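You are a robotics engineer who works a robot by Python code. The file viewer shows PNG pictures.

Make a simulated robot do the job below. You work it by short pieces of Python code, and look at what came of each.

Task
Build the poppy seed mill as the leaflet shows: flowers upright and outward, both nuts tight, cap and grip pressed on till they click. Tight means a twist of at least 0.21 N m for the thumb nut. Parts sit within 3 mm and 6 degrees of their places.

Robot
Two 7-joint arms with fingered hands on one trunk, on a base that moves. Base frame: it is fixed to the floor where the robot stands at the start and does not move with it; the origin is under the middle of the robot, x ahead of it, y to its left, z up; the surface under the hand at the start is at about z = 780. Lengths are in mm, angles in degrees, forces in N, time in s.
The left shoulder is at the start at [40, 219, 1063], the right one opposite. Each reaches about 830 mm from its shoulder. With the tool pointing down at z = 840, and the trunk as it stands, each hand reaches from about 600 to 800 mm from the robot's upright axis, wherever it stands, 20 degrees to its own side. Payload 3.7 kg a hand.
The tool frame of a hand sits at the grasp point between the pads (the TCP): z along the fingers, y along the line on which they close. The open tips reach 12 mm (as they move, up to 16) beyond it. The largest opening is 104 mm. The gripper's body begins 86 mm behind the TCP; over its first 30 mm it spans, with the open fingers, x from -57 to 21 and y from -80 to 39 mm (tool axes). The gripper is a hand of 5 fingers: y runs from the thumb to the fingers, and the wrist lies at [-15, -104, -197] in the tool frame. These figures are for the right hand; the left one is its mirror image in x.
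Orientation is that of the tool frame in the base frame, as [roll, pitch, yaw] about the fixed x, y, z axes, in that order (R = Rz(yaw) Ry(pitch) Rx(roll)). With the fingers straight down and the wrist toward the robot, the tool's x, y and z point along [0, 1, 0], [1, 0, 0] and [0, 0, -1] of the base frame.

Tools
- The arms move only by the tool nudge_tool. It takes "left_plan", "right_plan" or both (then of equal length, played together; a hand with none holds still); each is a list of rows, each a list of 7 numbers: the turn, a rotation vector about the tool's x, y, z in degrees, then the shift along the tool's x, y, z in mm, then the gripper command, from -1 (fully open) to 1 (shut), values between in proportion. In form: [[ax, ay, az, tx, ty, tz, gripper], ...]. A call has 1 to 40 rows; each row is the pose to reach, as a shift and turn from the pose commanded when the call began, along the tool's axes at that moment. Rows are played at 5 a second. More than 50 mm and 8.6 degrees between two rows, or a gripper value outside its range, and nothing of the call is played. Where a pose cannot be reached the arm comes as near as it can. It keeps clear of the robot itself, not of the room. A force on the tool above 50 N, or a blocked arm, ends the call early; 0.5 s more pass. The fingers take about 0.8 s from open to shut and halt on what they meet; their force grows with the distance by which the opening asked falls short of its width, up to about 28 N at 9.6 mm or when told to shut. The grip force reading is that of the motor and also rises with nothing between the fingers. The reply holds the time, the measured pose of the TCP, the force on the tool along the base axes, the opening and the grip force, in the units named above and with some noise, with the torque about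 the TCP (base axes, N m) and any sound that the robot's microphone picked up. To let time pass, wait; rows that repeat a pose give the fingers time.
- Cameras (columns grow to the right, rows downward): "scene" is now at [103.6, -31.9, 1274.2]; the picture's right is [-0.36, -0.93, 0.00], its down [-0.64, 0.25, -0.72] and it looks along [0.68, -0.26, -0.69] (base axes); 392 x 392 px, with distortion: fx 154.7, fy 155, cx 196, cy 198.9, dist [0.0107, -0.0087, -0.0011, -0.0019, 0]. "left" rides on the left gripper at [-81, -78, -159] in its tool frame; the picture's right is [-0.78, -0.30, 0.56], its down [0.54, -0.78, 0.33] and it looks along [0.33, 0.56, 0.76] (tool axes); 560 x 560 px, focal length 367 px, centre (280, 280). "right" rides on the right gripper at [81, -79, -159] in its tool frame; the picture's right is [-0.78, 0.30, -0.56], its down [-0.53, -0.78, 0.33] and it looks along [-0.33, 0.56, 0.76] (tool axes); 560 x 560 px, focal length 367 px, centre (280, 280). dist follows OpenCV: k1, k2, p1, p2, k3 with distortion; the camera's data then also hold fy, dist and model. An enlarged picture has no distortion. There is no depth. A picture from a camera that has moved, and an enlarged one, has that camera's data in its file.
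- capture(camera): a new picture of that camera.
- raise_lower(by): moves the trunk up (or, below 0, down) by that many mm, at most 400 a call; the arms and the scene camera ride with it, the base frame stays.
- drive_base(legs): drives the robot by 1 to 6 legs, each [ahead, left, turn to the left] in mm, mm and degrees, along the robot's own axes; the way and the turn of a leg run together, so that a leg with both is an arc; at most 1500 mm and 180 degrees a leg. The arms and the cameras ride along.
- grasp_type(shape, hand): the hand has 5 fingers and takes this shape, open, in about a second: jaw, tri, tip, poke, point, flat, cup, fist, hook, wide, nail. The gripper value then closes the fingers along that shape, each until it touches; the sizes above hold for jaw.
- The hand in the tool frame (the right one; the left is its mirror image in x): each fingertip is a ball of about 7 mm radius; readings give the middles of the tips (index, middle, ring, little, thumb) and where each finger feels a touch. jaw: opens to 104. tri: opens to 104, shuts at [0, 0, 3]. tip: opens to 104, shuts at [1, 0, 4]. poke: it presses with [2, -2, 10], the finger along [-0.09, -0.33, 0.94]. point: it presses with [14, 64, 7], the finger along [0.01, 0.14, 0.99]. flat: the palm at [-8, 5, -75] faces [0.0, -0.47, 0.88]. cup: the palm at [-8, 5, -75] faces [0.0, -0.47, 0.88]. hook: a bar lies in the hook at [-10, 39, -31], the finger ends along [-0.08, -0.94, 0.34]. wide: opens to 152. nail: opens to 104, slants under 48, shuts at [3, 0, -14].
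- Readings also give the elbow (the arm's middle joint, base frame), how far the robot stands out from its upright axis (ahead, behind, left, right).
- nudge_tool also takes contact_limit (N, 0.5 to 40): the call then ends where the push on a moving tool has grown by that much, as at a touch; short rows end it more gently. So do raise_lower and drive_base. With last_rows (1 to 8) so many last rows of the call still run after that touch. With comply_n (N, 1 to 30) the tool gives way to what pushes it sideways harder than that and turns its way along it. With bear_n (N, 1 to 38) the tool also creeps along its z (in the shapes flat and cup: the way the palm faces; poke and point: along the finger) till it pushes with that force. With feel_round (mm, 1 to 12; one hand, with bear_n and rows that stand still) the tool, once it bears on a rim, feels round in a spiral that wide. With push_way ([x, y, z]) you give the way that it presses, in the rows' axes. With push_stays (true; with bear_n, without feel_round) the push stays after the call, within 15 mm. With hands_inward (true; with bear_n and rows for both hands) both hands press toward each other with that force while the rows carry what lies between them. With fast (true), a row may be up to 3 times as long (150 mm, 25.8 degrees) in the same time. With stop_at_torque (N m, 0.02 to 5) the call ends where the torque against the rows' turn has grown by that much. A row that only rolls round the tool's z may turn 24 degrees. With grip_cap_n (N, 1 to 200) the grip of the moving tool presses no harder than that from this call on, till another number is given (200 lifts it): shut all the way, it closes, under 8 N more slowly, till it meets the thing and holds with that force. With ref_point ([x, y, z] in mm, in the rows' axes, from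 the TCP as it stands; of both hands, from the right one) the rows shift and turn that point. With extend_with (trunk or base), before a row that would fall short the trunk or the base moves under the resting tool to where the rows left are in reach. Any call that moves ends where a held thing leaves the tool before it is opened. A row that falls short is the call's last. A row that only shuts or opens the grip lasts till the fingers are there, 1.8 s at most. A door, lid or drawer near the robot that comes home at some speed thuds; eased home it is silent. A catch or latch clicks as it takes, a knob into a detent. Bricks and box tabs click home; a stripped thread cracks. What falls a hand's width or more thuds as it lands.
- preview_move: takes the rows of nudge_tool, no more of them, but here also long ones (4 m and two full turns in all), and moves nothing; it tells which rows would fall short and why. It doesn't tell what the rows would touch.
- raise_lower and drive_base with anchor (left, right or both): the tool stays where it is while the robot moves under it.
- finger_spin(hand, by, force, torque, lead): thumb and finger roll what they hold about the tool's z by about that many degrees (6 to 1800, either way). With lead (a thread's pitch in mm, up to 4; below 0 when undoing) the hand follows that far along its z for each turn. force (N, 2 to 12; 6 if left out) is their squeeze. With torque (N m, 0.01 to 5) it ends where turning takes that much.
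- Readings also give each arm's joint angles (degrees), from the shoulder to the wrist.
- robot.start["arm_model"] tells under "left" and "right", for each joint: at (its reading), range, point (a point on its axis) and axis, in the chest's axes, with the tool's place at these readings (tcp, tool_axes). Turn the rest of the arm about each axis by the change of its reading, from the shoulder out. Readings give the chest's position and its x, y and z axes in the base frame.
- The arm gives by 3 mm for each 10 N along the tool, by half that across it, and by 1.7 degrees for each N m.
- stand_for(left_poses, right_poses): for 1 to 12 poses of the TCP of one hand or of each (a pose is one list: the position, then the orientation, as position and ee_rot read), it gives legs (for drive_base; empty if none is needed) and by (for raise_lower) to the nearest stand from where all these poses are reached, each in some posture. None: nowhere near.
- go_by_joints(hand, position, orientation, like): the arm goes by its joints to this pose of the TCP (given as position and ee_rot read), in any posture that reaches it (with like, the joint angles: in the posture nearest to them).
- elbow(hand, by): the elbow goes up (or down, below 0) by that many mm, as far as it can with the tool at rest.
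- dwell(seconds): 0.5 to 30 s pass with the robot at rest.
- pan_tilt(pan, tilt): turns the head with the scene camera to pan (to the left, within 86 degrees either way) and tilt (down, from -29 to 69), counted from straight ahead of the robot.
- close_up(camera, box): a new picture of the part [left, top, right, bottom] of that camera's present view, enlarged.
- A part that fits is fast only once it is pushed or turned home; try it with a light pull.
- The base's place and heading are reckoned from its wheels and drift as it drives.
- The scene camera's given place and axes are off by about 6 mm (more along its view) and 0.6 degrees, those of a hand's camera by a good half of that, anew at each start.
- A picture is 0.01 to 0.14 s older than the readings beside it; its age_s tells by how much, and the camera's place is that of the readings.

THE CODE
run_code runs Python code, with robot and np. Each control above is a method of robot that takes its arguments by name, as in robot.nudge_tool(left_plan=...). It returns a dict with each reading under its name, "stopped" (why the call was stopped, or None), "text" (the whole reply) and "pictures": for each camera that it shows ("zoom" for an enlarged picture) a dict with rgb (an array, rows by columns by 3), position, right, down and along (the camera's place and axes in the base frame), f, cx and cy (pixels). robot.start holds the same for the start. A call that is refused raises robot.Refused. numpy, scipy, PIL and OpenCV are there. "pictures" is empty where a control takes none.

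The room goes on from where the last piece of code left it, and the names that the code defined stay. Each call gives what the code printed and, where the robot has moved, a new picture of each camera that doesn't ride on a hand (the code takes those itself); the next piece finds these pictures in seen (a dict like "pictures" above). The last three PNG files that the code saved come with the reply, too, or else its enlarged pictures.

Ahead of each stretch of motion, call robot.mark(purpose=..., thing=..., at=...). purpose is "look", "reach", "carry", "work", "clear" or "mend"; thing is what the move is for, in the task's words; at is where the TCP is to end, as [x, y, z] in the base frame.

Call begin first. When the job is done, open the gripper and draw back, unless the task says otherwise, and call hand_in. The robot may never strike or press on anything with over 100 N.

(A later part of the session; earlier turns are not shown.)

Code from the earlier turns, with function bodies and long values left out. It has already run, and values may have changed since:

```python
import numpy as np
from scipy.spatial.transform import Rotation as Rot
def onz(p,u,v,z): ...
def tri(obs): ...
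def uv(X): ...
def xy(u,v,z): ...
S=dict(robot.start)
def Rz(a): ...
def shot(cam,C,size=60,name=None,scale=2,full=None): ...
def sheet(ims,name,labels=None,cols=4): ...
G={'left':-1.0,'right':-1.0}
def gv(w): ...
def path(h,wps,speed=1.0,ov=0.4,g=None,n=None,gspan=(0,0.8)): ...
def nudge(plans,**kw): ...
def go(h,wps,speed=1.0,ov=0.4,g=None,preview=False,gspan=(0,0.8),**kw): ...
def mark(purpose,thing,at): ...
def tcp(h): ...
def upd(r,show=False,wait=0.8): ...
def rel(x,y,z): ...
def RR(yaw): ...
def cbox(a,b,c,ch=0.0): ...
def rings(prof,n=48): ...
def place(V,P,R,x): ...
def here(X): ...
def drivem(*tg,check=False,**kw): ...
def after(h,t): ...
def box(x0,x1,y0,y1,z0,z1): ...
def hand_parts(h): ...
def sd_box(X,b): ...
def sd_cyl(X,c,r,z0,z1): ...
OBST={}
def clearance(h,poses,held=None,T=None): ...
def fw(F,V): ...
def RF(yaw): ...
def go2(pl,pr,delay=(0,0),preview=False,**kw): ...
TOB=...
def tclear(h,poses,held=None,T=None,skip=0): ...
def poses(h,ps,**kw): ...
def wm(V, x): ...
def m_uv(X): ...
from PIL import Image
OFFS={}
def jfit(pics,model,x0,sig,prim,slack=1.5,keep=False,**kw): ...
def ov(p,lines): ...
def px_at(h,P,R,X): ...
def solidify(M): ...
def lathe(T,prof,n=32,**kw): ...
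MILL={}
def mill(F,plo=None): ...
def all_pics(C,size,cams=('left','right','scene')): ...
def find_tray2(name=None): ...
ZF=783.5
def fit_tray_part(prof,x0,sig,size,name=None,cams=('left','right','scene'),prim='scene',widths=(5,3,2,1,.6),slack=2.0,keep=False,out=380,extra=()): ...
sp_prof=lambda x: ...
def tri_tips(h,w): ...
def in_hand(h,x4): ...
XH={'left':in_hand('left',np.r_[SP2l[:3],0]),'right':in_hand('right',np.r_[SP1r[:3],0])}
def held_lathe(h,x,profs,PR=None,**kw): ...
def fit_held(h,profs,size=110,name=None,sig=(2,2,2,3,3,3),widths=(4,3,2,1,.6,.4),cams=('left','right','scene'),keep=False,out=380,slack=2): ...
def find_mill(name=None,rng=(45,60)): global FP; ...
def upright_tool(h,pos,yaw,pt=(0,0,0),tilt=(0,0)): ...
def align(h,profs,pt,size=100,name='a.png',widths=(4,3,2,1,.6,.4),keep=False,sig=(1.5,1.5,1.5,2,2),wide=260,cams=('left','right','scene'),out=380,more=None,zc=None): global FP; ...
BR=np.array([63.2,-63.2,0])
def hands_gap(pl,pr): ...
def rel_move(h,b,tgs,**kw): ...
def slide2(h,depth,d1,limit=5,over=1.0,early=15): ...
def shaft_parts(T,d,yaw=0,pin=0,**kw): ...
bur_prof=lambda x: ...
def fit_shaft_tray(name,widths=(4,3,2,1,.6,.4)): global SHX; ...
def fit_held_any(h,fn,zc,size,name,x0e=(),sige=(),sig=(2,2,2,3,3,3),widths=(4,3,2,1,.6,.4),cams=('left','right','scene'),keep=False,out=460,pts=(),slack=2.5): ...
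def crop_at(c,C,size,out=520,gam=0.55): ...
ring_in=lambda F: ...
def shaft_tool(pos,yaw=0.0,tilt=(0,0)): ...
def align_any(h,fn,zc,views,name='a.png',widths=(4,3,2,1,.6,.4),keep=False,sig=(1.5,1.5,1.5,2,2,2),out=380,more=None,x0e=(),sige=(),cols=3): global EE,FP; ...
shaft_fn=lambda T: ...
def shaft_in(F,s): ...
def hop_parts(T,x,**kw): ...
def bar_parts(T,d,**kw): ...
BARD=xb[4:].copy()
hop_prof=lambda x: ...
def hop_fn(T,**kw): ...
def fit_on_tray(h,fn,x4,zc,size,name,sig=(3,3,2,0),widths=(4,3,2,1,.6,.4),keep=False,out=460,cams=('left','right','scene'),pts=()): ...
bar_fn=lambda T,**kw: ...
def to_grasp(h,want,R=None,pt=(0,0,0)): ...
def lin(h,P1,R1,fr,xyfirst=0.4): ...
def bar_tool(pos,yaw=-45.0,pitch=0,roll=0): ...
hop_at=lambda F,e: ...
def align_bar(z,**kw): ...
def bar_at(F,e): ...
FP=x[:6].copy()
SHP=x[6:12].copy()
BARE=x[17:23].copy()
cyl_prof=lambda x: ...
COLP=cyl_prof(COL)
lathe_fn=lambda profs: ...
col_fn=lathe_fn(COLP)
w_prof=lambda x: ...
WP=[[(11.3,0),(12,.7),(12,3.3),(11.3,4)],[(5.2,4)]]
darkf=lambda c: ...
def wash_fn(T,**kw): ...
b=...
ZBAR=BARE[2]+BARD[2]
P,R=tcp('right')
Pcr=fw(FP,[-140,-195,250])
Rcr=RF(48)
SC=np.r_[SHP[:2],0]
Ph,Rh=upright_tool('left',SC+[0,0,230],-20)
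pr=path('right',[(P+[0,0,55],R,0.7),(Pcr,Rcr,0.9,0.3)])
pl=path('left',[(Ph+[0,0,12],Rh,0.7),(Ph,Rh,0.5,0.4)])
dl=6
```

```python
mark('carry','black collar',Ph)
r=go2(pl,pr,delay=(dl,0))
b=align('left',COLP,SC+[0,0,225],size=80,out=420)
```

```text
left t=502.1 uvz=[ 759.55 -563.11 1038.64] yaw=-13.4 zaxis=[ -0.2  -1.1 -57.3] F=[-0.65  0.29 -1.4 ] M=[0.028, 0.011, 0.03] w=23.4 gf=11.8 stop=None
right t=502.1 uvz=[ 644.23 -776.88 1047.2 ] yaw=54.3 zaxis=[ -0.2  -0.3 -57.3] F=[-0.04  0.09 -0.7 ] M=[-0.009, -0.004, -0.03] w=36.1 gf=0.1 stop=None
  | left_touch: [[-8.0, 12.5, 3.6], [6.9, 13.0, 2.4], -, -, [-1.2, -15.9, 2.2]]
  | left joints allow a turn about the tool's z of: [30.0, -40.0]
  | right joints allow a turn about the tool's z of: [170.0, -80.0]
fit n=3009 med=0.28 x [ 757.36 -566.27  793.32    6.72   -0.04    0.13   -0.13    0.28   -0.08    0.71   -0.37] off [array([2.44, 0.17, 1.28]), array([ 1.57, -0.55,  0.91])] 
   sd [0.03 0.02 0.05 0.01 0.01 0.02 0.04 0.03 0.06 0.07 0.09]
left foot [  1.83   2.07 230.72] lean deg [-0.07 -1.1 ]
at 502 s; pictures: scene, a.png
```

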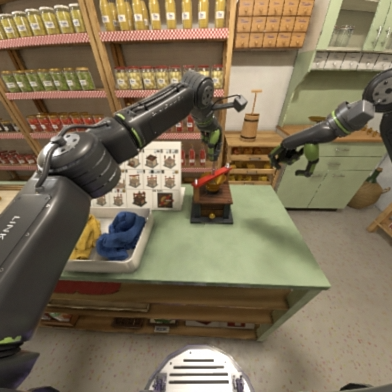

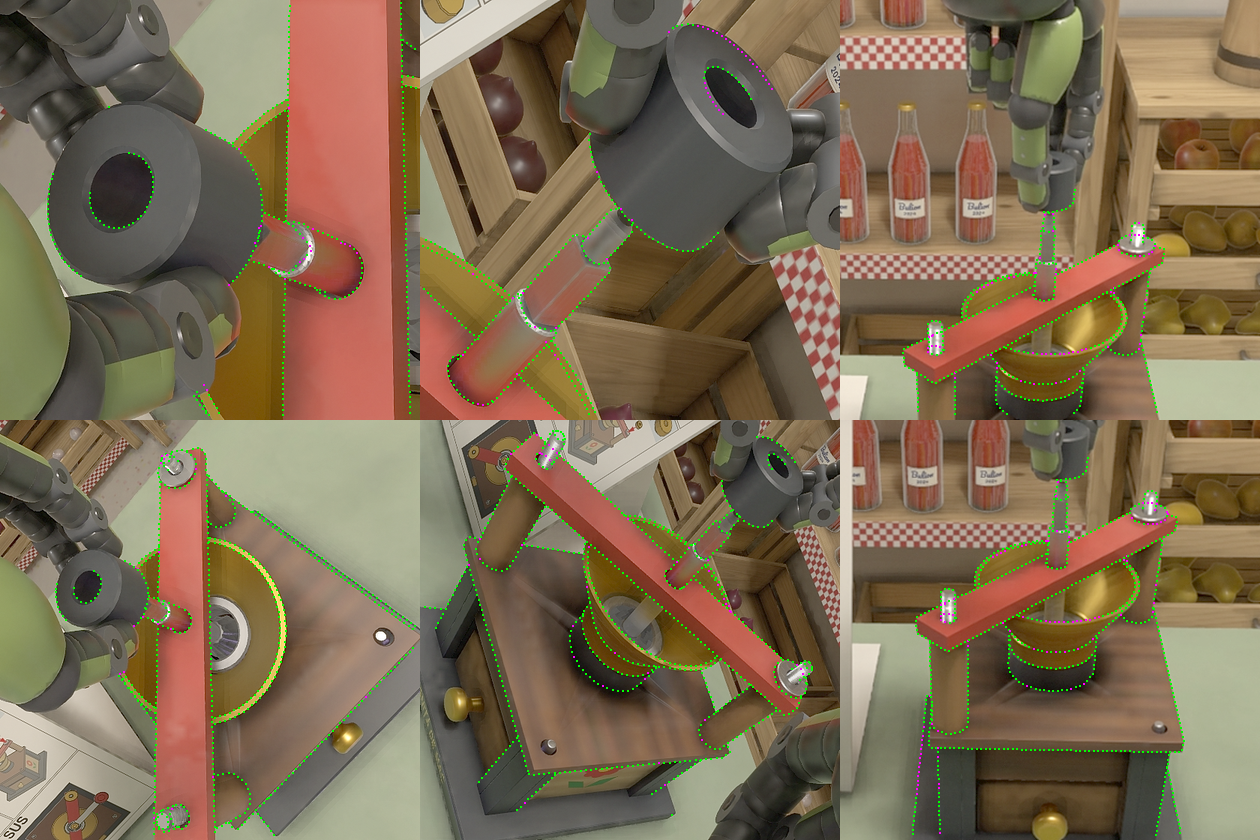

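```python
ST=SC+[-0.2,-0.15,0]
ps=[upright_tool('left',ST+([0.9,1.2,z] if i==0 else [0,0,z]),-20) for i,z in enumerate((229,226.5,223,219,215.5,213,210.5,207,202.5,198,195.5))]
mark('carry','black collar',upright_tool('left',ST+[0,0,ZBAR],-20)[0])
r=poses('left',ps,contact_limit=2.5)
b=align('left',COLP,SC+[0,0,200],size=80,out=420,keep=True,widths=(3,2,1,.6,.4))
```

```text
left t=504.6 uvz=[ 760.36 -567.37 1004.47] yaw=-13.1 zaxis=[ -0.1  -2.3 -57.3] F=[-0.03  0.63 -1.  ] M=[0.022, -0.002, -0.01] w=23.4 gf=12.2 stop=None
  | left_touch: [[-8.5, 13.0, 3.9], [6.4, 12.5, 3.6], -, -, [-1.3, -15.4, 3.4]]
  | left joints allow a turn about the tool's z of: [40.0, -50.0]
fit n=2818 med=0.21 x [ 759.34 -566.19  793.89    6.67   -0.02    0.11   -0.11   -0.14   -0.29    0.3    -0.28] off [array([ 0.36, -0.21,  0.96]), array([ 0.06, -0.61,  0.05])] 
   sd [0.03 0.03 0.05 0.01 0.02 0.02 0.03 0.03 0.06 0.07 0.08]
left foot [  0.15  -2.3  196.28] lean deg [-0.22 -0.25]
at 505 s; pictures: scene, a.png
```

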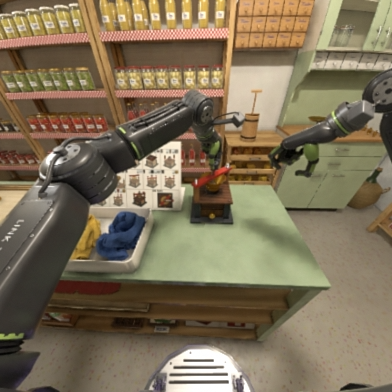

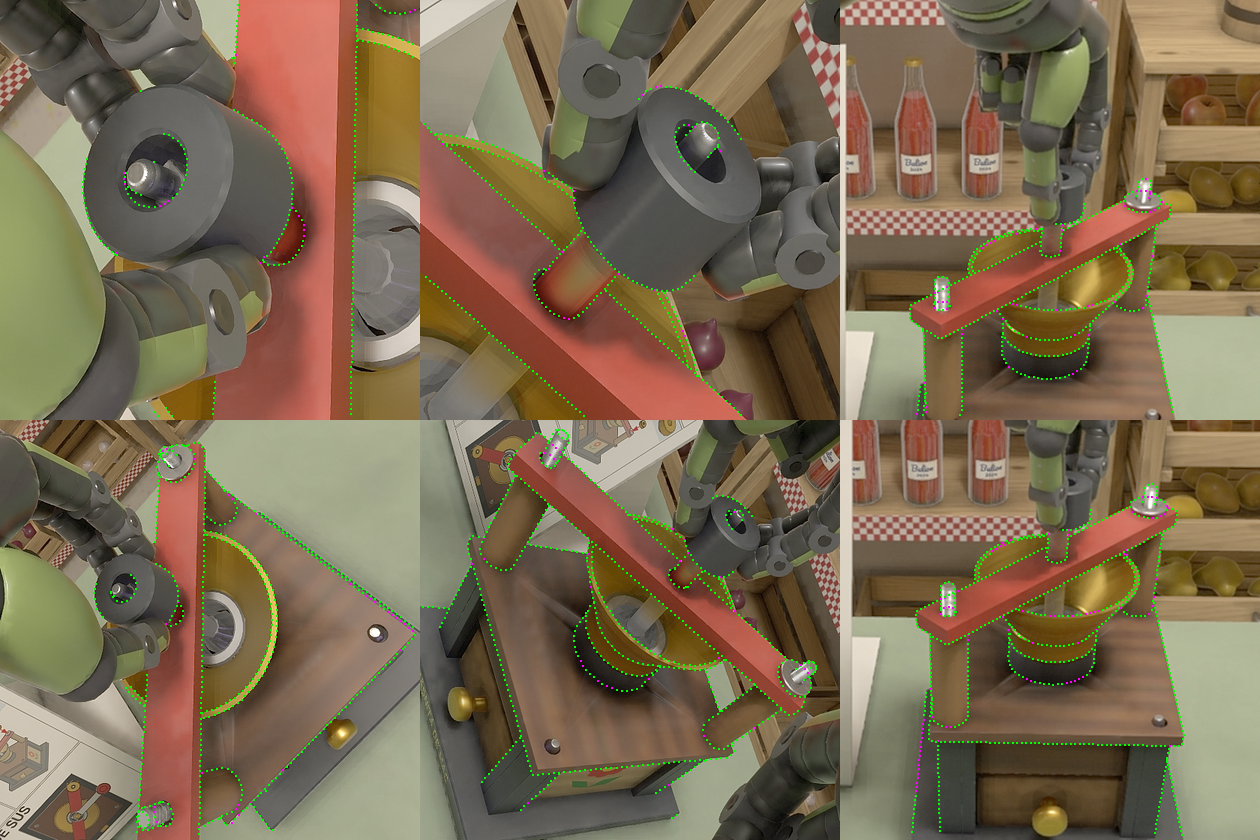

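```python
r=rel_move('left',b,[ST+[0,-0.4,z] for z in (195.6,194.5,193.2,191.8,190,186.5,182,177.5,174,171.5,170,169)],contact_limit=3.5)
b=align('left',COLP,SC+[0,0,185],size=80,out=420,keep=True,widths=(3,2,1,.6,.4))
```

```text
left t=507.8 uvz=[ 757.99 -566.09  978.67] yaw=-12.9 zaxis=[ -0.1  -2.3 -57.3] F=[0.45 0.5  0.3 ] M=[0.028, 0.011, -0.01] w=23.0 gf=11.4 stop=stopped in row 12 (left hand): the force on the tool changed by as much as was asked; the commanded pose now lies on the row's line, as far along as the tool got
  | left_touch: [[-7.4, 14.2, 4.7], [6.0, 13.6, 4.4], -, -, [-0.3, -14.0, 3.0]]
  | left joints allow a turn about the tool's z of: [50.0, -60.0]
  | stopped in row 12 (left hand): the force on the tool changed by as much as was asked; the commanded pose now lies on the row's line, as far along as the tool got
fit n=2684 med=0.22 x [ 758.2  -566.79  793.89    6.7    -0.08    0.13    0.56    1.01    1.16   -0.26    6.08] off [array([1.55, 0.6 , 0.74]), array([ 1.28, -0.05, -0.01])] 
   sd [0.03 0.03 0.06 0.01 0.01 0.02 0.04 0.04 0.08 0.11 0.14]
left foot [ -1.07  -0.67 169.38] lean deg [5.54 1.55]
at 508 s; pictures: scene, a.png
```

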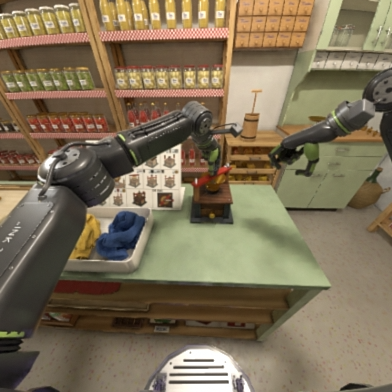

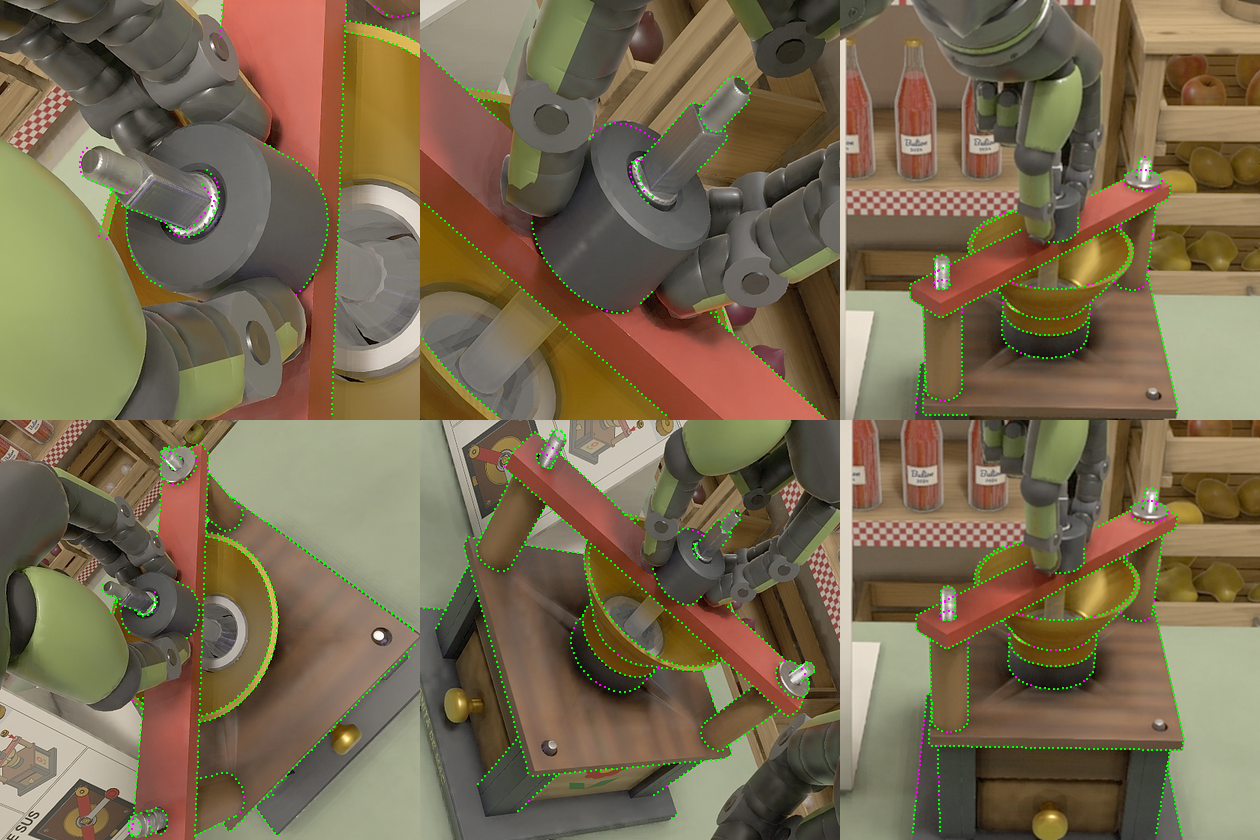

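```python
mark('clear','black collar',tcp('left')[0])
r=nudge({'left':[[0,0,0,0,0,-0.5,gv(50)]]})
P,R=tcp('left'); Pcl=rel(480,200,1045)
OBST['collar']=lambda X: sd_cyl(X,SC[:2],16.1,169,192.6)
wpl=[(P+[0,0,72],R,0.8),(Pcl,RR(-20),0.9,0.3)]
clearance('left',path('left',wpl)); mark('clear','black collar',Pcl)
r=go('left',wpl)
def at(F,e): return lambda V:fw(F,np.array(V,float)@Rot.from_rotvec(np.radians([e[3],e[4],0])).as_matrix().T+e[:3])
HP=hand_parts('left')+hand_parts('right'); MILL.pop('wBR'); MILL.pop('shaft')
pics=all_pics(fw(FP,[0,0,150]),260)+all_pics(fw(FP,[0,0,195]),80,('left','right'))+all_pics(fw(FP,BR+[0,0,178]),60,('left','right'))
x=jfit(pics,lambda x:solidify(mill(x[:6])+shaft_in(x[:6],x[6:12])+col_fn(at(x[:6],x[12:17]))[:1]+wash_fn(at(x[:6],x[17:22]))+HP),np.r_[FP[:4],0,0,SHP,SC[:2],ZBAR,0,0,BR[:2],ZBAR,0,0],np.r_[3,3,2,.5,.15,.15,.4,.4,1,1,1,5,.5,.5,1,1,1,.5,.5,1,1,1],'left',slack=3,name='a.png',widths=(4,3,2,1,.6,.4),size=420,cols=4)
print('shaft',x[6:12],'collar',x[12:17],'washer',x[17:22])
```

```text
left t=509.3 uvz=[ 757.93 -566.09  978.84] yaw=-12.9 zaxis=[ -0.1  -2.3 -57.3] F=[-0.44  0.58 -1.2 ] M=[-0.026, 0.011, 0.0] w=50.0 gf=0.1 stop=None
  | left joints allow a turn about the tool's z of: [40.0, -60.0]
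clearance {('hand', 'rodBR'): (38.2, 1), ('hand', 'shaft'): (16.6, 1), ('hand', 'hopper'): (18.4, 1), ('hand', 'bar'): (6.6, 1), ('hand', 'collar'): (8.2, 1)}
left t=513.5 uvz=[ 565.54 -328.96 1044.68] yaw=-10.7 zaxis=[  0.3   0.  -57.3] F=[-0.03  0.63 -0.2 ] M=[0.054, -0.001, 0.02] w=50.0 gf=0.0 stop=None
  | left joints allow a turn about the tool's z of: [110.0, -150.0]
fit n=2336 med=0.24 x [ 759.36 -567.44  794.7     6.77    0.01    0.09    0.12   -0.44   92.49   -0.02   -0.11   -3.61   -0.53   -0.46  170.45    1.29   -1.76   63.34  -63.11
  169.59    0.82   -4.23] off [array([0.01, 2.32, 1.68]), array([ 0.18,  0.69, -0.88])] 
   sd [0.12 0.08 0.14 0.02 0.02 0.02 0.29 0.26 0.11 0.13 0.15 1.4  0.08 0.06 0.05 0.2  0.23 0.17 0.07 0.12 0.16 0.12]
shaft [ 0.12 -0.44 92.49 -0.02 -0.11 -3.61] collar [ -0.53  -0.46 170.45   1.29  -1.76] washer [ 63.34 -63.11 169.59   0.82  -4.23]
at 513 s; pictures: scene, a.png
```

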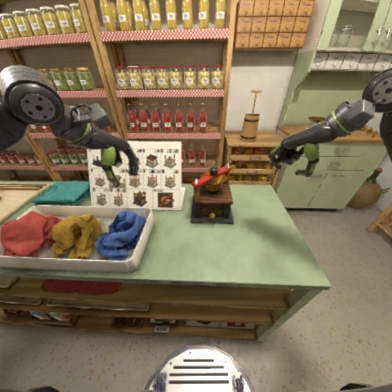

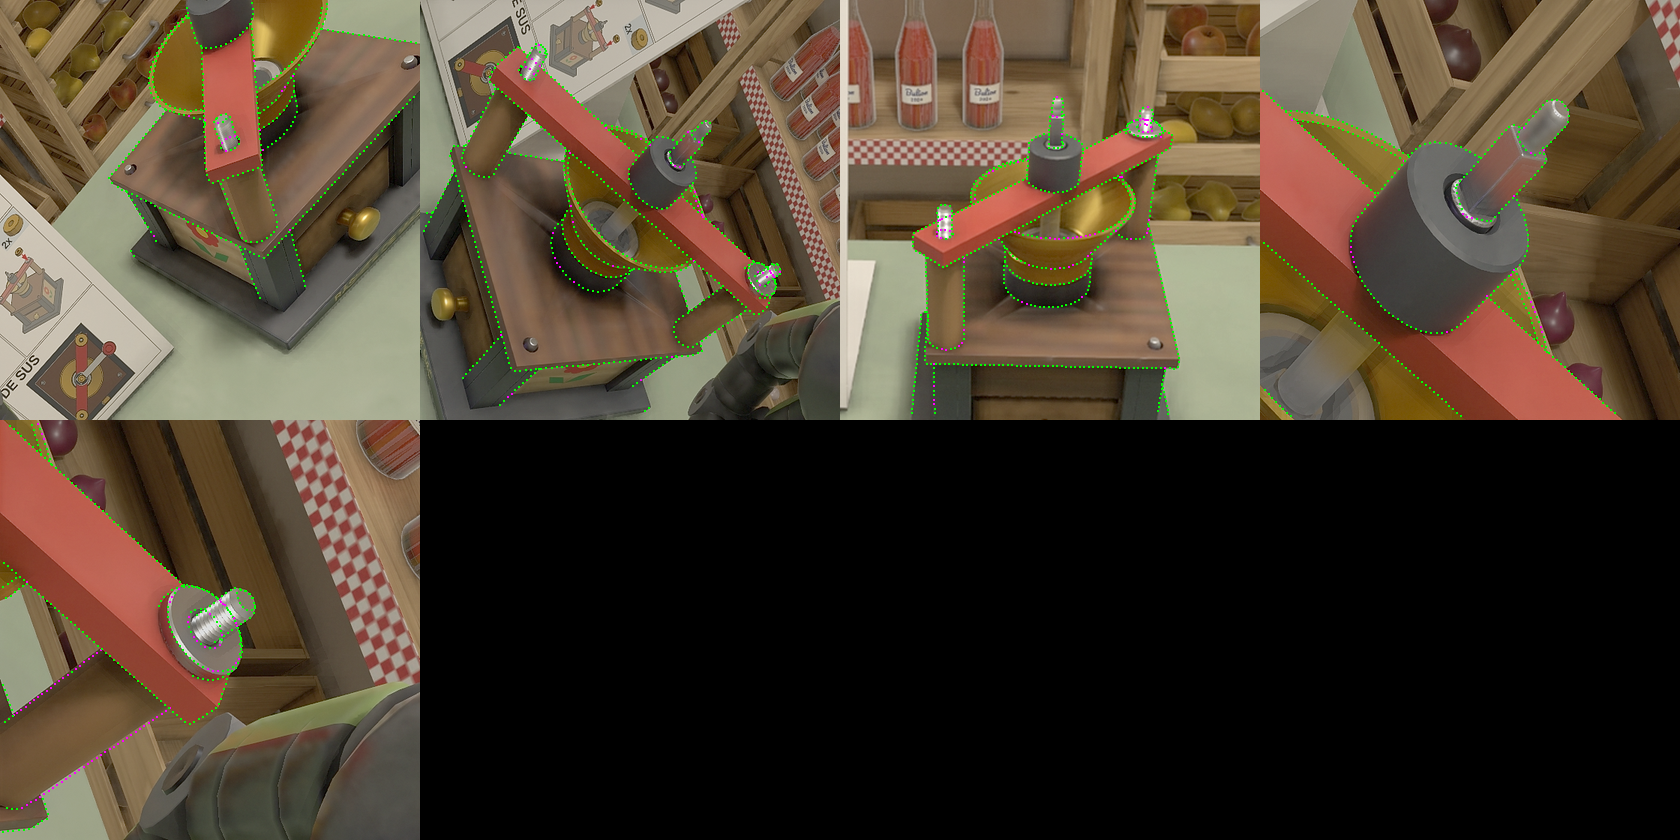

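```python
FP=x[:6].copy(); SHP=x[6:12].copy()
MILL['shaft']=lambda F:shaft_in(F,SHP); MILL['wBR']=lambda F:[lathe(lambda V:fw(F,V+BR+[0,0,ZBAR]),WP[0],w=0.3)]
MILL['collar']=lambda F:[lathe(lambda V:fw(F,V+[-0.6,-0.6,ZBAR+0.3]),COLP[0],w=0.6)]
tg=(25,540,3)
mark('reach','washer',after('left',tg))
r=upd(robot.grasp_type(shape='nail',hand='left'),wait=0); G['left']=-1.0
r=upd(robot.grasp_type(shape='tip',hand='right'),wait=0); G['right']=-1.0
r=drivem(tg)
find_tray2()
ims=[crop_at(c,here(xy(*p_)),55,420) for p_ in ((474,441,790),(722,393,790),(447,607,790)) for c in ('left','right','scene')]
sheet([i for i in ims if i],'a.png',cols=3)
```

```text
legs [[40.7, 1158.7, 0.0]] umax 45
-> [ 21.19 534.95   3.76] t 521.4 stopped None
tray 0.84 -1.5 [ 17.7 -24.8]
tray 0.86 -0.2 [-0.  -0.1]
base on map [ 40.68 527.67   2.06]
at 526 s; pictures: scene, a.png
```

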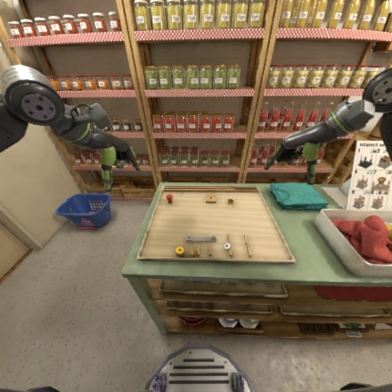

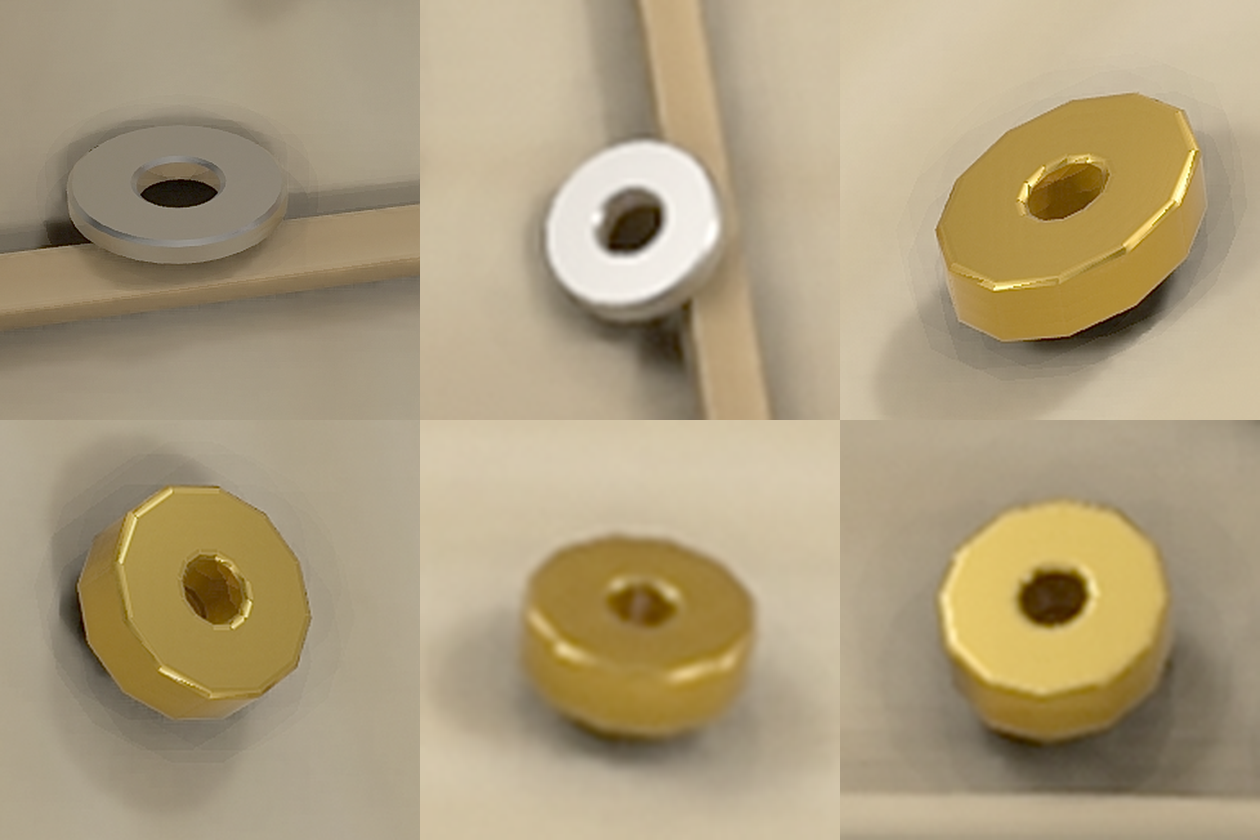

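```python
HP=hand_parts('left')+hand_parts('right')
def tilted(x): return lambda V:wm((np.array(V,float)-[0,0,2])@Rot.from_rotvec(np.radians([x[3],x[4],0])).as_matrix().T,np.r_[x[:3],0])
def rail_m(y): return [dict(V=wm(cbox(y[2],y[3],y[4],0.5)+[0,0,y[4]/2],[y[0],y[1],ZF,0]),solid=True)]
pics=all_pics(here(xy(474,438,790)),60)+all_pics(here(xy(480,432,787)),130)
OFFS[('scene','right')]=xy(0,2,0.5)
xw=jfit(pics,lambda x:solidify(wash_fn(tilted(x))+rail_m(x[5:])+HP),np.array([473,440,790,-25,0,481,431.5,92,7,7]),np.array([3,3,2,8,4,3,3,3,1,1]),'scene',slack=2,keep=True,name='a.png',widths=(3,2,1.5,1,.6,.4),size=420,cols=4)
def nut_parts(T,d,yaw=0,**kw):
    Ro,z0,z1,rh,rhub=d; Y=Rz(yaw).T
    return [lathe(lambda V:T(V@Y),[(Ro-.8,z0),(Ro,z0+.8),(Ro,z1-.8),(Ro-.8,z1)],n=12,grp='n',**kw),lathe(T,[(rh,z1)],n=24,grp='n',**kw),dict(lathe(T,[(rhub,0),(rhub,z0)],n=24),nofit=kw.get('nohub',False))]
pics=all_pics(here(xy(722,393,793)),55)
best=None
for yaw in (0,10,20):
    xn=jfit(pics,lambda x:solidify(nut_parts(lambda V:wm(V,np.r_[x[:3],0]),x[4:],x[3])[:2]+HP),np.array([721,393,ZF,yaw,15.3,5,15,5,9]),np.array([3,3,.3,8,1,2,2,.6,0]),'scene',slack=2,keep=False,name='b%d.png'%yaw,widths=(3,2,1.5,1,.6,.4),size=420)
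import shutil; shutil.copy('b0.png','b.png')
Image.open('a.png').save('a.png')
```

```text
fit n=658 med=0.57 x [475.75 439.74 783.62 -18.65   0.19 483.88 431.    88.38   6.39   5.27] off [array([-5.05, -0.03, 12.37])] 
   sd [0.15 0.05 0.22 0.15 0.2  0.17 0.06 0.18 0.14 0.4 ]
fit n=162 med=0.53 x [718.16 393.56 783.5    6.27  14.94   4.76  15.09   4.82   9.  ] off [array([ 3.33, -1.63,  2.46]), array([-1.66,  1.97,  2.48])] 
   sd [1.3  0.35 0.3  0.54 0.06 1.07 1.04 0.04 0.  ]
fit n=164 med=0.47 x [718.11 393.61 783.5    6.37  14.94   4.77  15.06   4.81   9.  ] off [array([ 3.59, -1.8 ,  2.23]), array([-1.85,  1.82,  2.84])] 
   sd [1.3  0.35 0.3  0.53 0.06 1.07 1.04 0.04 0.  ]
fit n=163 med=0.55 x [718.15 393.55 783.49   6.42  14.92   4.7   15.06   4.79   9.  ] off [array([ 3.43, -1.64,  2.48]), array([-1.61,  2.  ,  2.45])] 
   sd [1.3  0.35 0.3  0.53 0.06 1.07 1.04 0.04 0.  ]
at 531 s; pictures: b20.png, b.png, a.png
```

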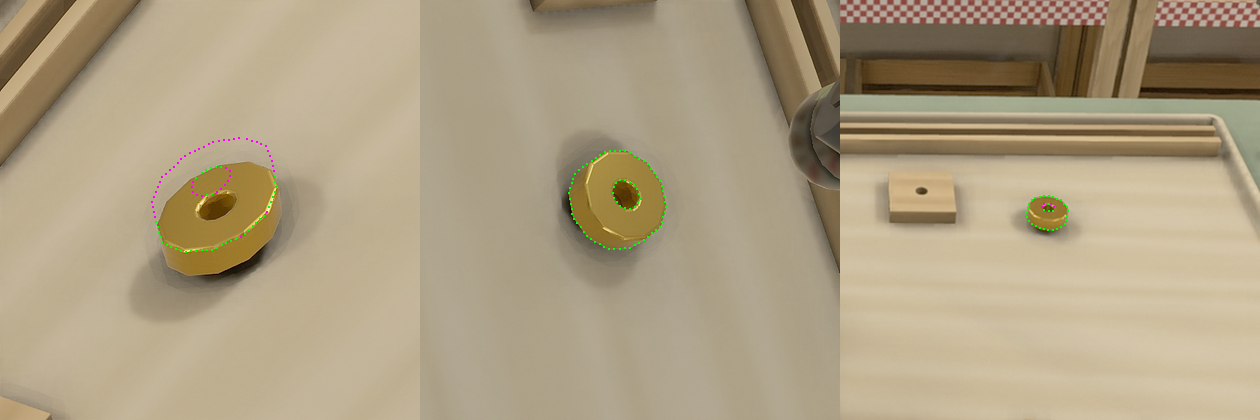

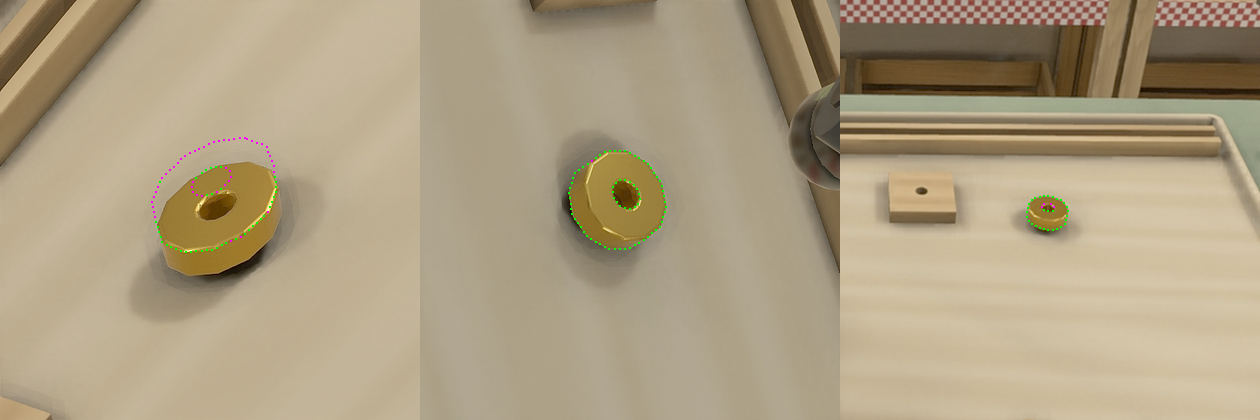

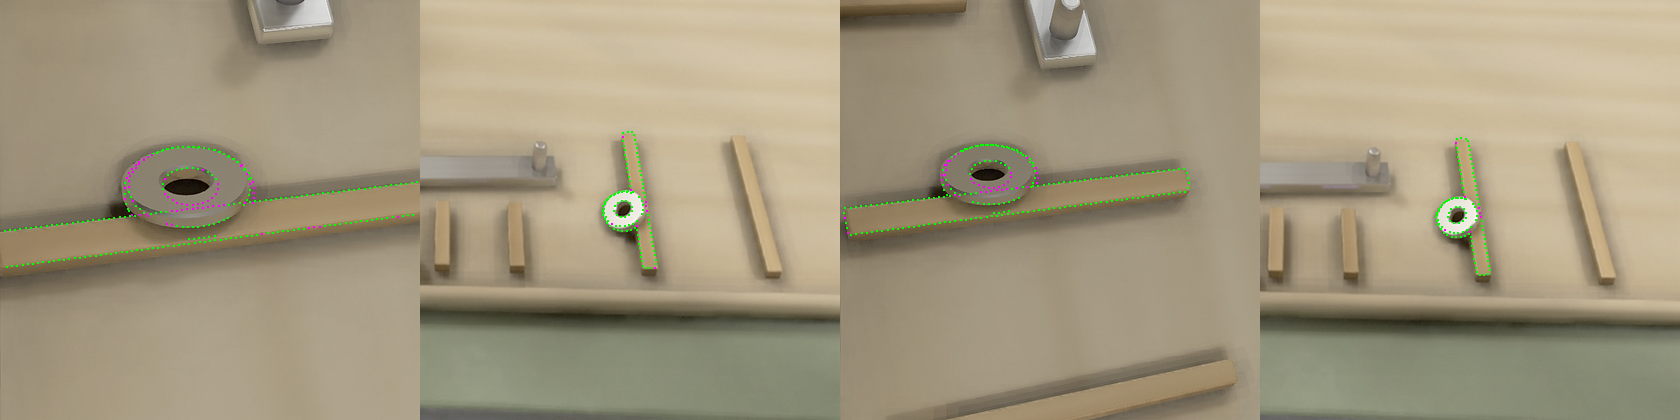

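```python
NUD=np.array([14.94,4.75,15.07,4.8,9.0]); NUT1=np.r_[719,393.5,ZF,6.3]
pics=all_pics(here(xy(474,438,790)),60)+all_pics(here(xy(480,432,787)),130)
def rail_m(y):
    V=wm(cbox(y[2],y[3],y[4],0.3)+[0,0,y[4]/2],[y[0],y[1],ZF,0]); top=wm(np.array([[1,1,0],[1,-1,0],[-1,-1,0],[-1,1,0]])*[y[2]/2-.3,y[3]/2-.3,0]+[0,0,y[4]],[y[0],y[1],ZF,0])
    return [dict(V=V,solid=True,grp='r'),dict(V=top,kind='loop',grp='r')]
OFFS[('scene','right')]=xy(-1,2,1.5)
wocc=[dict(lathe(tilted([473,440,791,-25,0]),[(13,-1),(13,5)]),nofit=True)]
xr=jfit(pics,lambda x:solidify(rail_m(x)+wocc+HP),np.array([478,431.5,90,7,8]),np.array([3,3,3,1,1.5]),'scene',slack=1.5,keep=True,name='b.png',widths=(3,2,1.5,1,.6,.4),size=420,cols=4)
cen=tri([pics[0],pics[1]],[np.array([187,187])*pics[0]['rgb'].shape[0]/420,np.array([203,209])*pics[1]['rgb'].shape[0]/420]) if False else None
```

```text
fit n=738 med=0.44 x [484.93 430.52  91.68   8.28   1.02] off [array([-4.92,  4.28,  3.21])] 
   sd [0.1  0.03 0.16 0.02 0.05]
at 534 s; pictures: b.png
```

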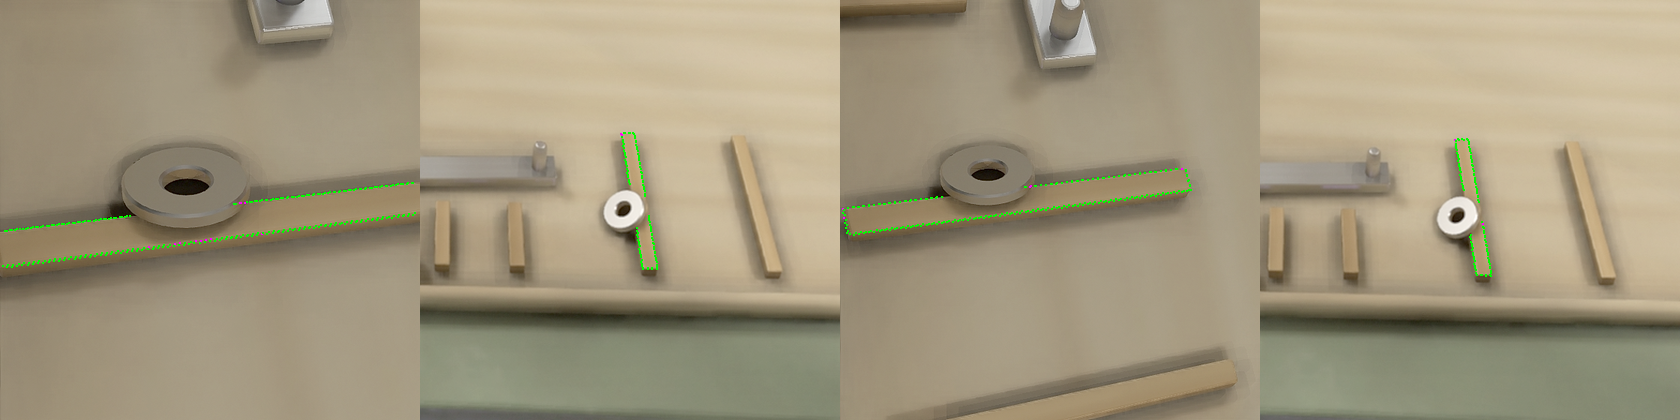

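```python
OFFS[('scene','right')]=xy(0,0,0)
k0=pics[0]['rgb'].shape[0]/420; k1=pics[1]['rgb'].shape[0]/420
Xt,e=tri([(pics[0],186*k0,181*k0),(pics[1],202.5*k1,209*k1)]); print(m_uv(Xt),e,[p['cam'] for p in pics])
c0=m_uv(Xt)-2*np.array([0,np.sin(np.radians(28)),np.cos(np.radians(28))])
xw=jfit(pics[:2],lambda x:solidify(wash_fn(tilted(x))+HP),np.r_[c0,-28,0],np.array([2,2,1,6,3]),'scene',slack=1.5,keep=True,name='a.png',widths=(1.5,1,.6,.4),size=560,cols=4)
```

```text
[470.07 443.2  794.41] [0.6, 0.6] ['right', 'scene', 'right', 'scene']
fit n=218 med=0.52 x [468.5  441.76 794.03 -29.37  -0.06] off [array([1.72, 0.12, 2.32])] 
   sd [0.49 0.15 0.7  0.1  0.11]
at 534 s; pictures: a.png
```

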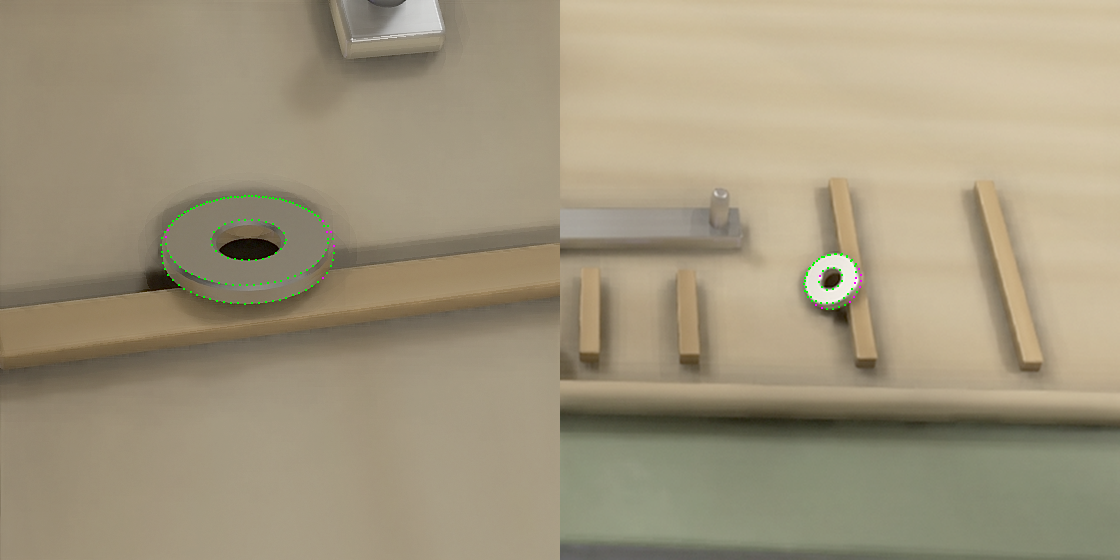

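```python
W2=np.r_[470.8,441.2,790.8,-29.4,0]
def w2_frame(x):
    T=tilted(x); O=T([[0,0,2]])[0]; A=(T(np.eye(3)+[0,0,2])-O).T; return O,A
O,A=w2_frame(W2); nrm=A[:,2]; print(uv(nrm))
Rr=np.c_[A[:,1],A[:,0],-A[:,2]]; print(np.round(Rr.T@Rr,3),np.linalg.det(Rr))
Pr=O-Rr@np.array([2.3+1.0,-0.5,-8.5])
wp=[(Pr-Rr[:,2]*90,Rr,0.9),(Pr-Rr[:,2]*24,Rr,0.6,0.55)]
go('right',wp+[(Pr,Rr)],preview=True)
TOB['crank']=lambda q: np.minimum(np.minimum(sd_box(q,box(489,509,476,590,783,792)),sd_box(q,box(489,509,570,590,783,803))),sd_cyl(q,(499,488),4,783,808))
TOB['nut2']=lambda q: sd_cyl(q,(446,607),15,783,799); TOB['cap']=lambda q: sd_cyl(q,(437,563),10,783,803); TOB['rim']=lambda q: sd_box(q,box(410,422,225,755,783,797))
tclear('right',path('right',wp)+[(Pr,Rr)],T=[[2.3,24,-13],[-9.7,-3.8,-46.7],[-25,-6.3,-54.5],[-37,-8.2,-60.6],[2.3,-25,-14.4]])
print('gap',hands_gap([tcp('left')],path('right',wp)))
Image.new('RGB',(8,8)).save('t.png')
```

```text
[-0.07  0.49  0.87]
[[ 1.  0.  0.]
 [ 0.  1. -0.]
 [ 0. -0.  1.]] 1.0000000000001226
16 every row is in reach
right fingertips at the last pose, as now bent (base frame): [[622.0, 309.0, 782.0], [566.0, 339.0, 830.0], [560.0, 330.0, 844.0], [557.0, 323.0, 856.0], [507.0, 336.0, 782.0]]
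clearance {('hand', 'crank'): (15.0, 16), ('hand', 'rim'): (10.3, 16), ('hand', 'floor'): (4.2, 16)}
gap 137.9
at 536 s; pictures: scene, t.png
```

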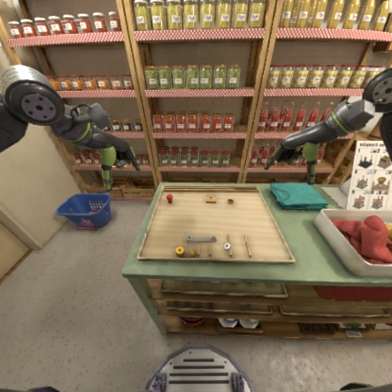

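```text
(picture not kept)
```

```python
Rr=Rot.from_rotvec(np.radians(25)*nrm).as_matrix()@np.c_[A[:,1],A[:,0],-A[:,2]]
Pr=O-Rr@np.array([2.6,-0.5,-7.4])
wp=[(Pr-Rr[:,2]*90,Rr,0.9),(Pr-Rr[:,2]*22,Rr,0.6,0.55)]
go('right',wp+[(Pr,Rr)],preview=True)
mark('reach','washer',Pr)
r=upd(robot.grasp_type(shape='tip',hand='left'),wait=0); G['left']=-1.0
r=upd(robot.grasp_type(shape='nail',hand='right'),wait=0); G['right']=-1.0
r=go('right',wp,g=gv(33)); print(S['right_fingertips'])
P,R=tcp('right'); ims=[crop_at(c,O+8*nrm,130) for c in ('right','left','scene')]; sheet([i for i in ims if i],'b.png',cols=3)
def fit_w2(x0,name='a.png',cams=('right','scene'),widths=(3,2,1.5,1,.6,.4)):
    HP=hand_parts('left')+hand_parts('right'); pics=all_pics(w2_frame(x0)[0],55,cams)
    x=jfit(pics,lambda x:solidify(wash_fn(tilted(x))+HP),x0,np.array([3,3,0.6,2,1]),'right',slack=2,name=name,widths=widths,size=520)
    O_,A_=w2_frame(x); P,R=tcp('right'); XH['right']=np.r_[R.T@(O_-2*A_[:,2]-P),np.degrees(Rot.from_matrix(R.T@A_).as_rotvec())]; print('middle in tool',R.T@(O_-P),'normal',57.3*(R.T@A_[:,2])[:2]); return x
W2r=fit_w2(W2+[1,1,0.5,0,0])
```

```text
15 every row is in reach
right fingertips at the last pose, as now bent (base frame): [[622.0, 333.0, 771.0], [571.0, 339.0, 831.0], [572.0, 328.0, 845.0], [574.0, 321.0, 856.0], [508.0, 314.0, 795.0]]
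right t=543.4 uvz=[406.77 519.17 804.95] yaw=30.3 zaxis=[  3.9 -28.  -49.8] F=[-0.67 -0.48 -0.4 ] M=[-0.013, 0.006, -0.02] w=37.3 gf=0.0 stop=None
  | right joints allow a turn about the tool's z of: [120.0, -210.0]
[[1.8, 24.8, -13.5], [-9.3, -3.9, -48.2], [-24.7, -6.7, -55.0], [-36.7, -7.8, -63.4], [1.2, -25.9, -15.9]]
fit n=225 med=1.11 x [468.37 445.44 796.84 -38.31  -4.74] off [array([-1.61, -3.53, -0.78])] 
   sd [0.1  0.12 0.12 0.22 0.26]
middle in tool [ 3.78 -2.34  7.94] normal [ 9.9  -0.47]
at 546 s; pictures: scene, b.png, a.png
```

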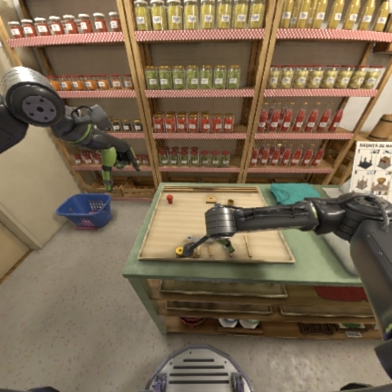

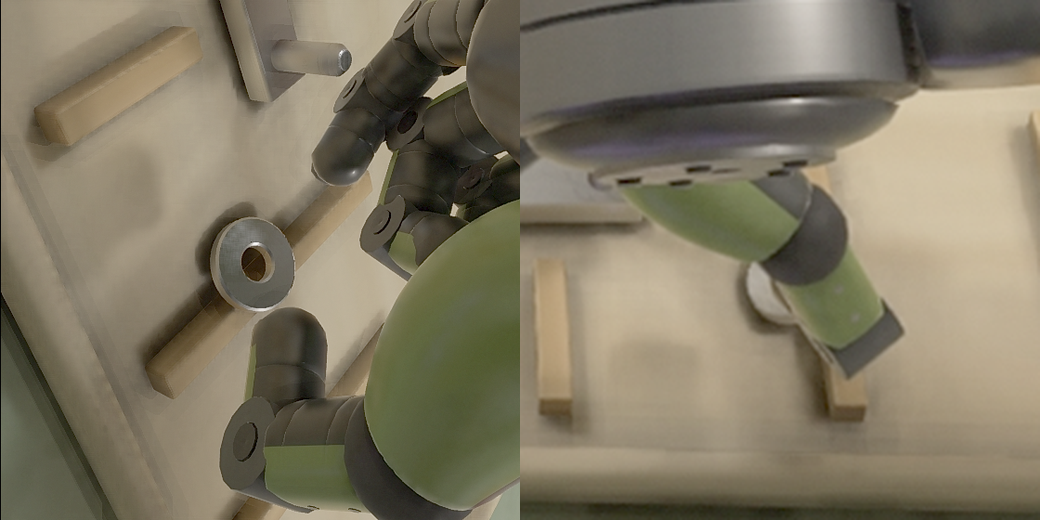

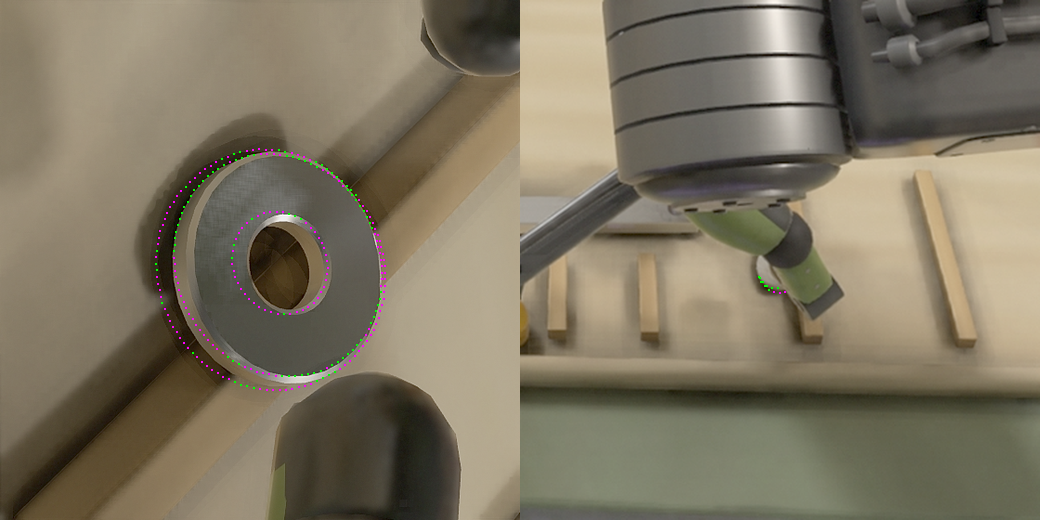

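```python
p=shot('right',w2_frame(W2+[1,1,0.5,0,0])[0],55); k=p['rgb'].shape[0]/520
Xt=m_uv(onz(p,288*k,265*k,791.3+1.74)); x0=np.r_[Xt-2*np.array([0,.49,.87]),-29.4,0]; print(x0)
W2r=fit_w2(x0,cams=('right',),widths=(0.8,.6,.4,.3))
```

```text
[473.46 439.62 791.3  -29.4    0.  ]
fit n=251 med=0.51 x [471.54 442.1  794.   -29.4   -0.52] off [] 
   sd [0.06 0.07 0.07 0.1  0.11]
middle in tool [ 1.08 -0.08 12.05] normal [ 0.16 -0.72]
at 548 s; pictures: a.png
```

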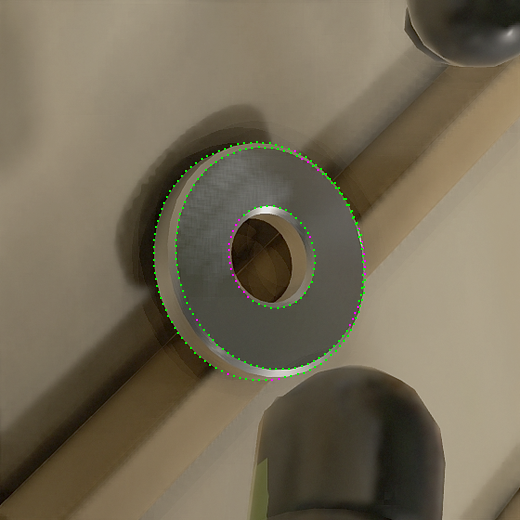

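```python
r=nudge({'right':[[0,0,0,-0.6*f,0.4*f,z,G['right']] for f,z in ((.4,3),(.8,7.5),(1,11.5),(1,14.5),(1,16))]},contact_limit=1.5)
r=nudge({'right':[[0,0,0,0,0,0,G['right']]]*5},bear_n=2)
print(S['right_fingertips'])
W2r=fit_w2(W2r,cams=('right',),widths=(1.5,1,.6,.4,.3))
P,R=tcp('right'); ims=[crop_at(c,O+8*nrm,100) for c in ('right','left','scene')]; sheet([i for i in ims if i],'b.png',cols=3)
```

```text
right t=552.1 uvz=[409.76 509.24 790.18] yaw=30.2 zaxis=[  3.8 -28.  -49.8] F=[ 0.57 -0.64 -0.2 ] M=[0.017, -0.015, 0.0] w=33.7 gf=0.1 stop=None
  | right joints allow a turn about the tool's z of: [120.0, -210.0]
right t=554.4 uvz=[410.48 508.24 787.8 ] yaw=30.2 zaxis=[  3.9 -27.9 -49.9] F=[0.34 0.24 1.2 ] M=[0.065, -0.029, 0.0] w=33.8 gf=0.0 stop=None
  | left_mean force: [-0.06, -0.16, 0.12]
  | right_mean force: [0.2, 0.14, 0.79]
  | right_touch: [[5.6, 28.8, -6.7], -, -, -, -]
  | right joints allow a turn about the tool's z of: [120.0, -210.0]
[[1.7, 24.3, -14.0], [-8.8, -3.2, -46.6], [-25.0, -6.8, -54.2], [-36.2, -8.2, -62.0], [1.3, -24.8, -15.3]]
fit n=242 med=0.53 x [471.34 441.23 793.86 -29.17  -0.34] off [] 
   sd [0.06 0.07 0.06 0.1  0.1 ]
middle in tool [ 2.73 -1.91 -7.9 ] normal [-0.09 -0.55]
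at 557 s; pictures: scene, a.png, b.png
```

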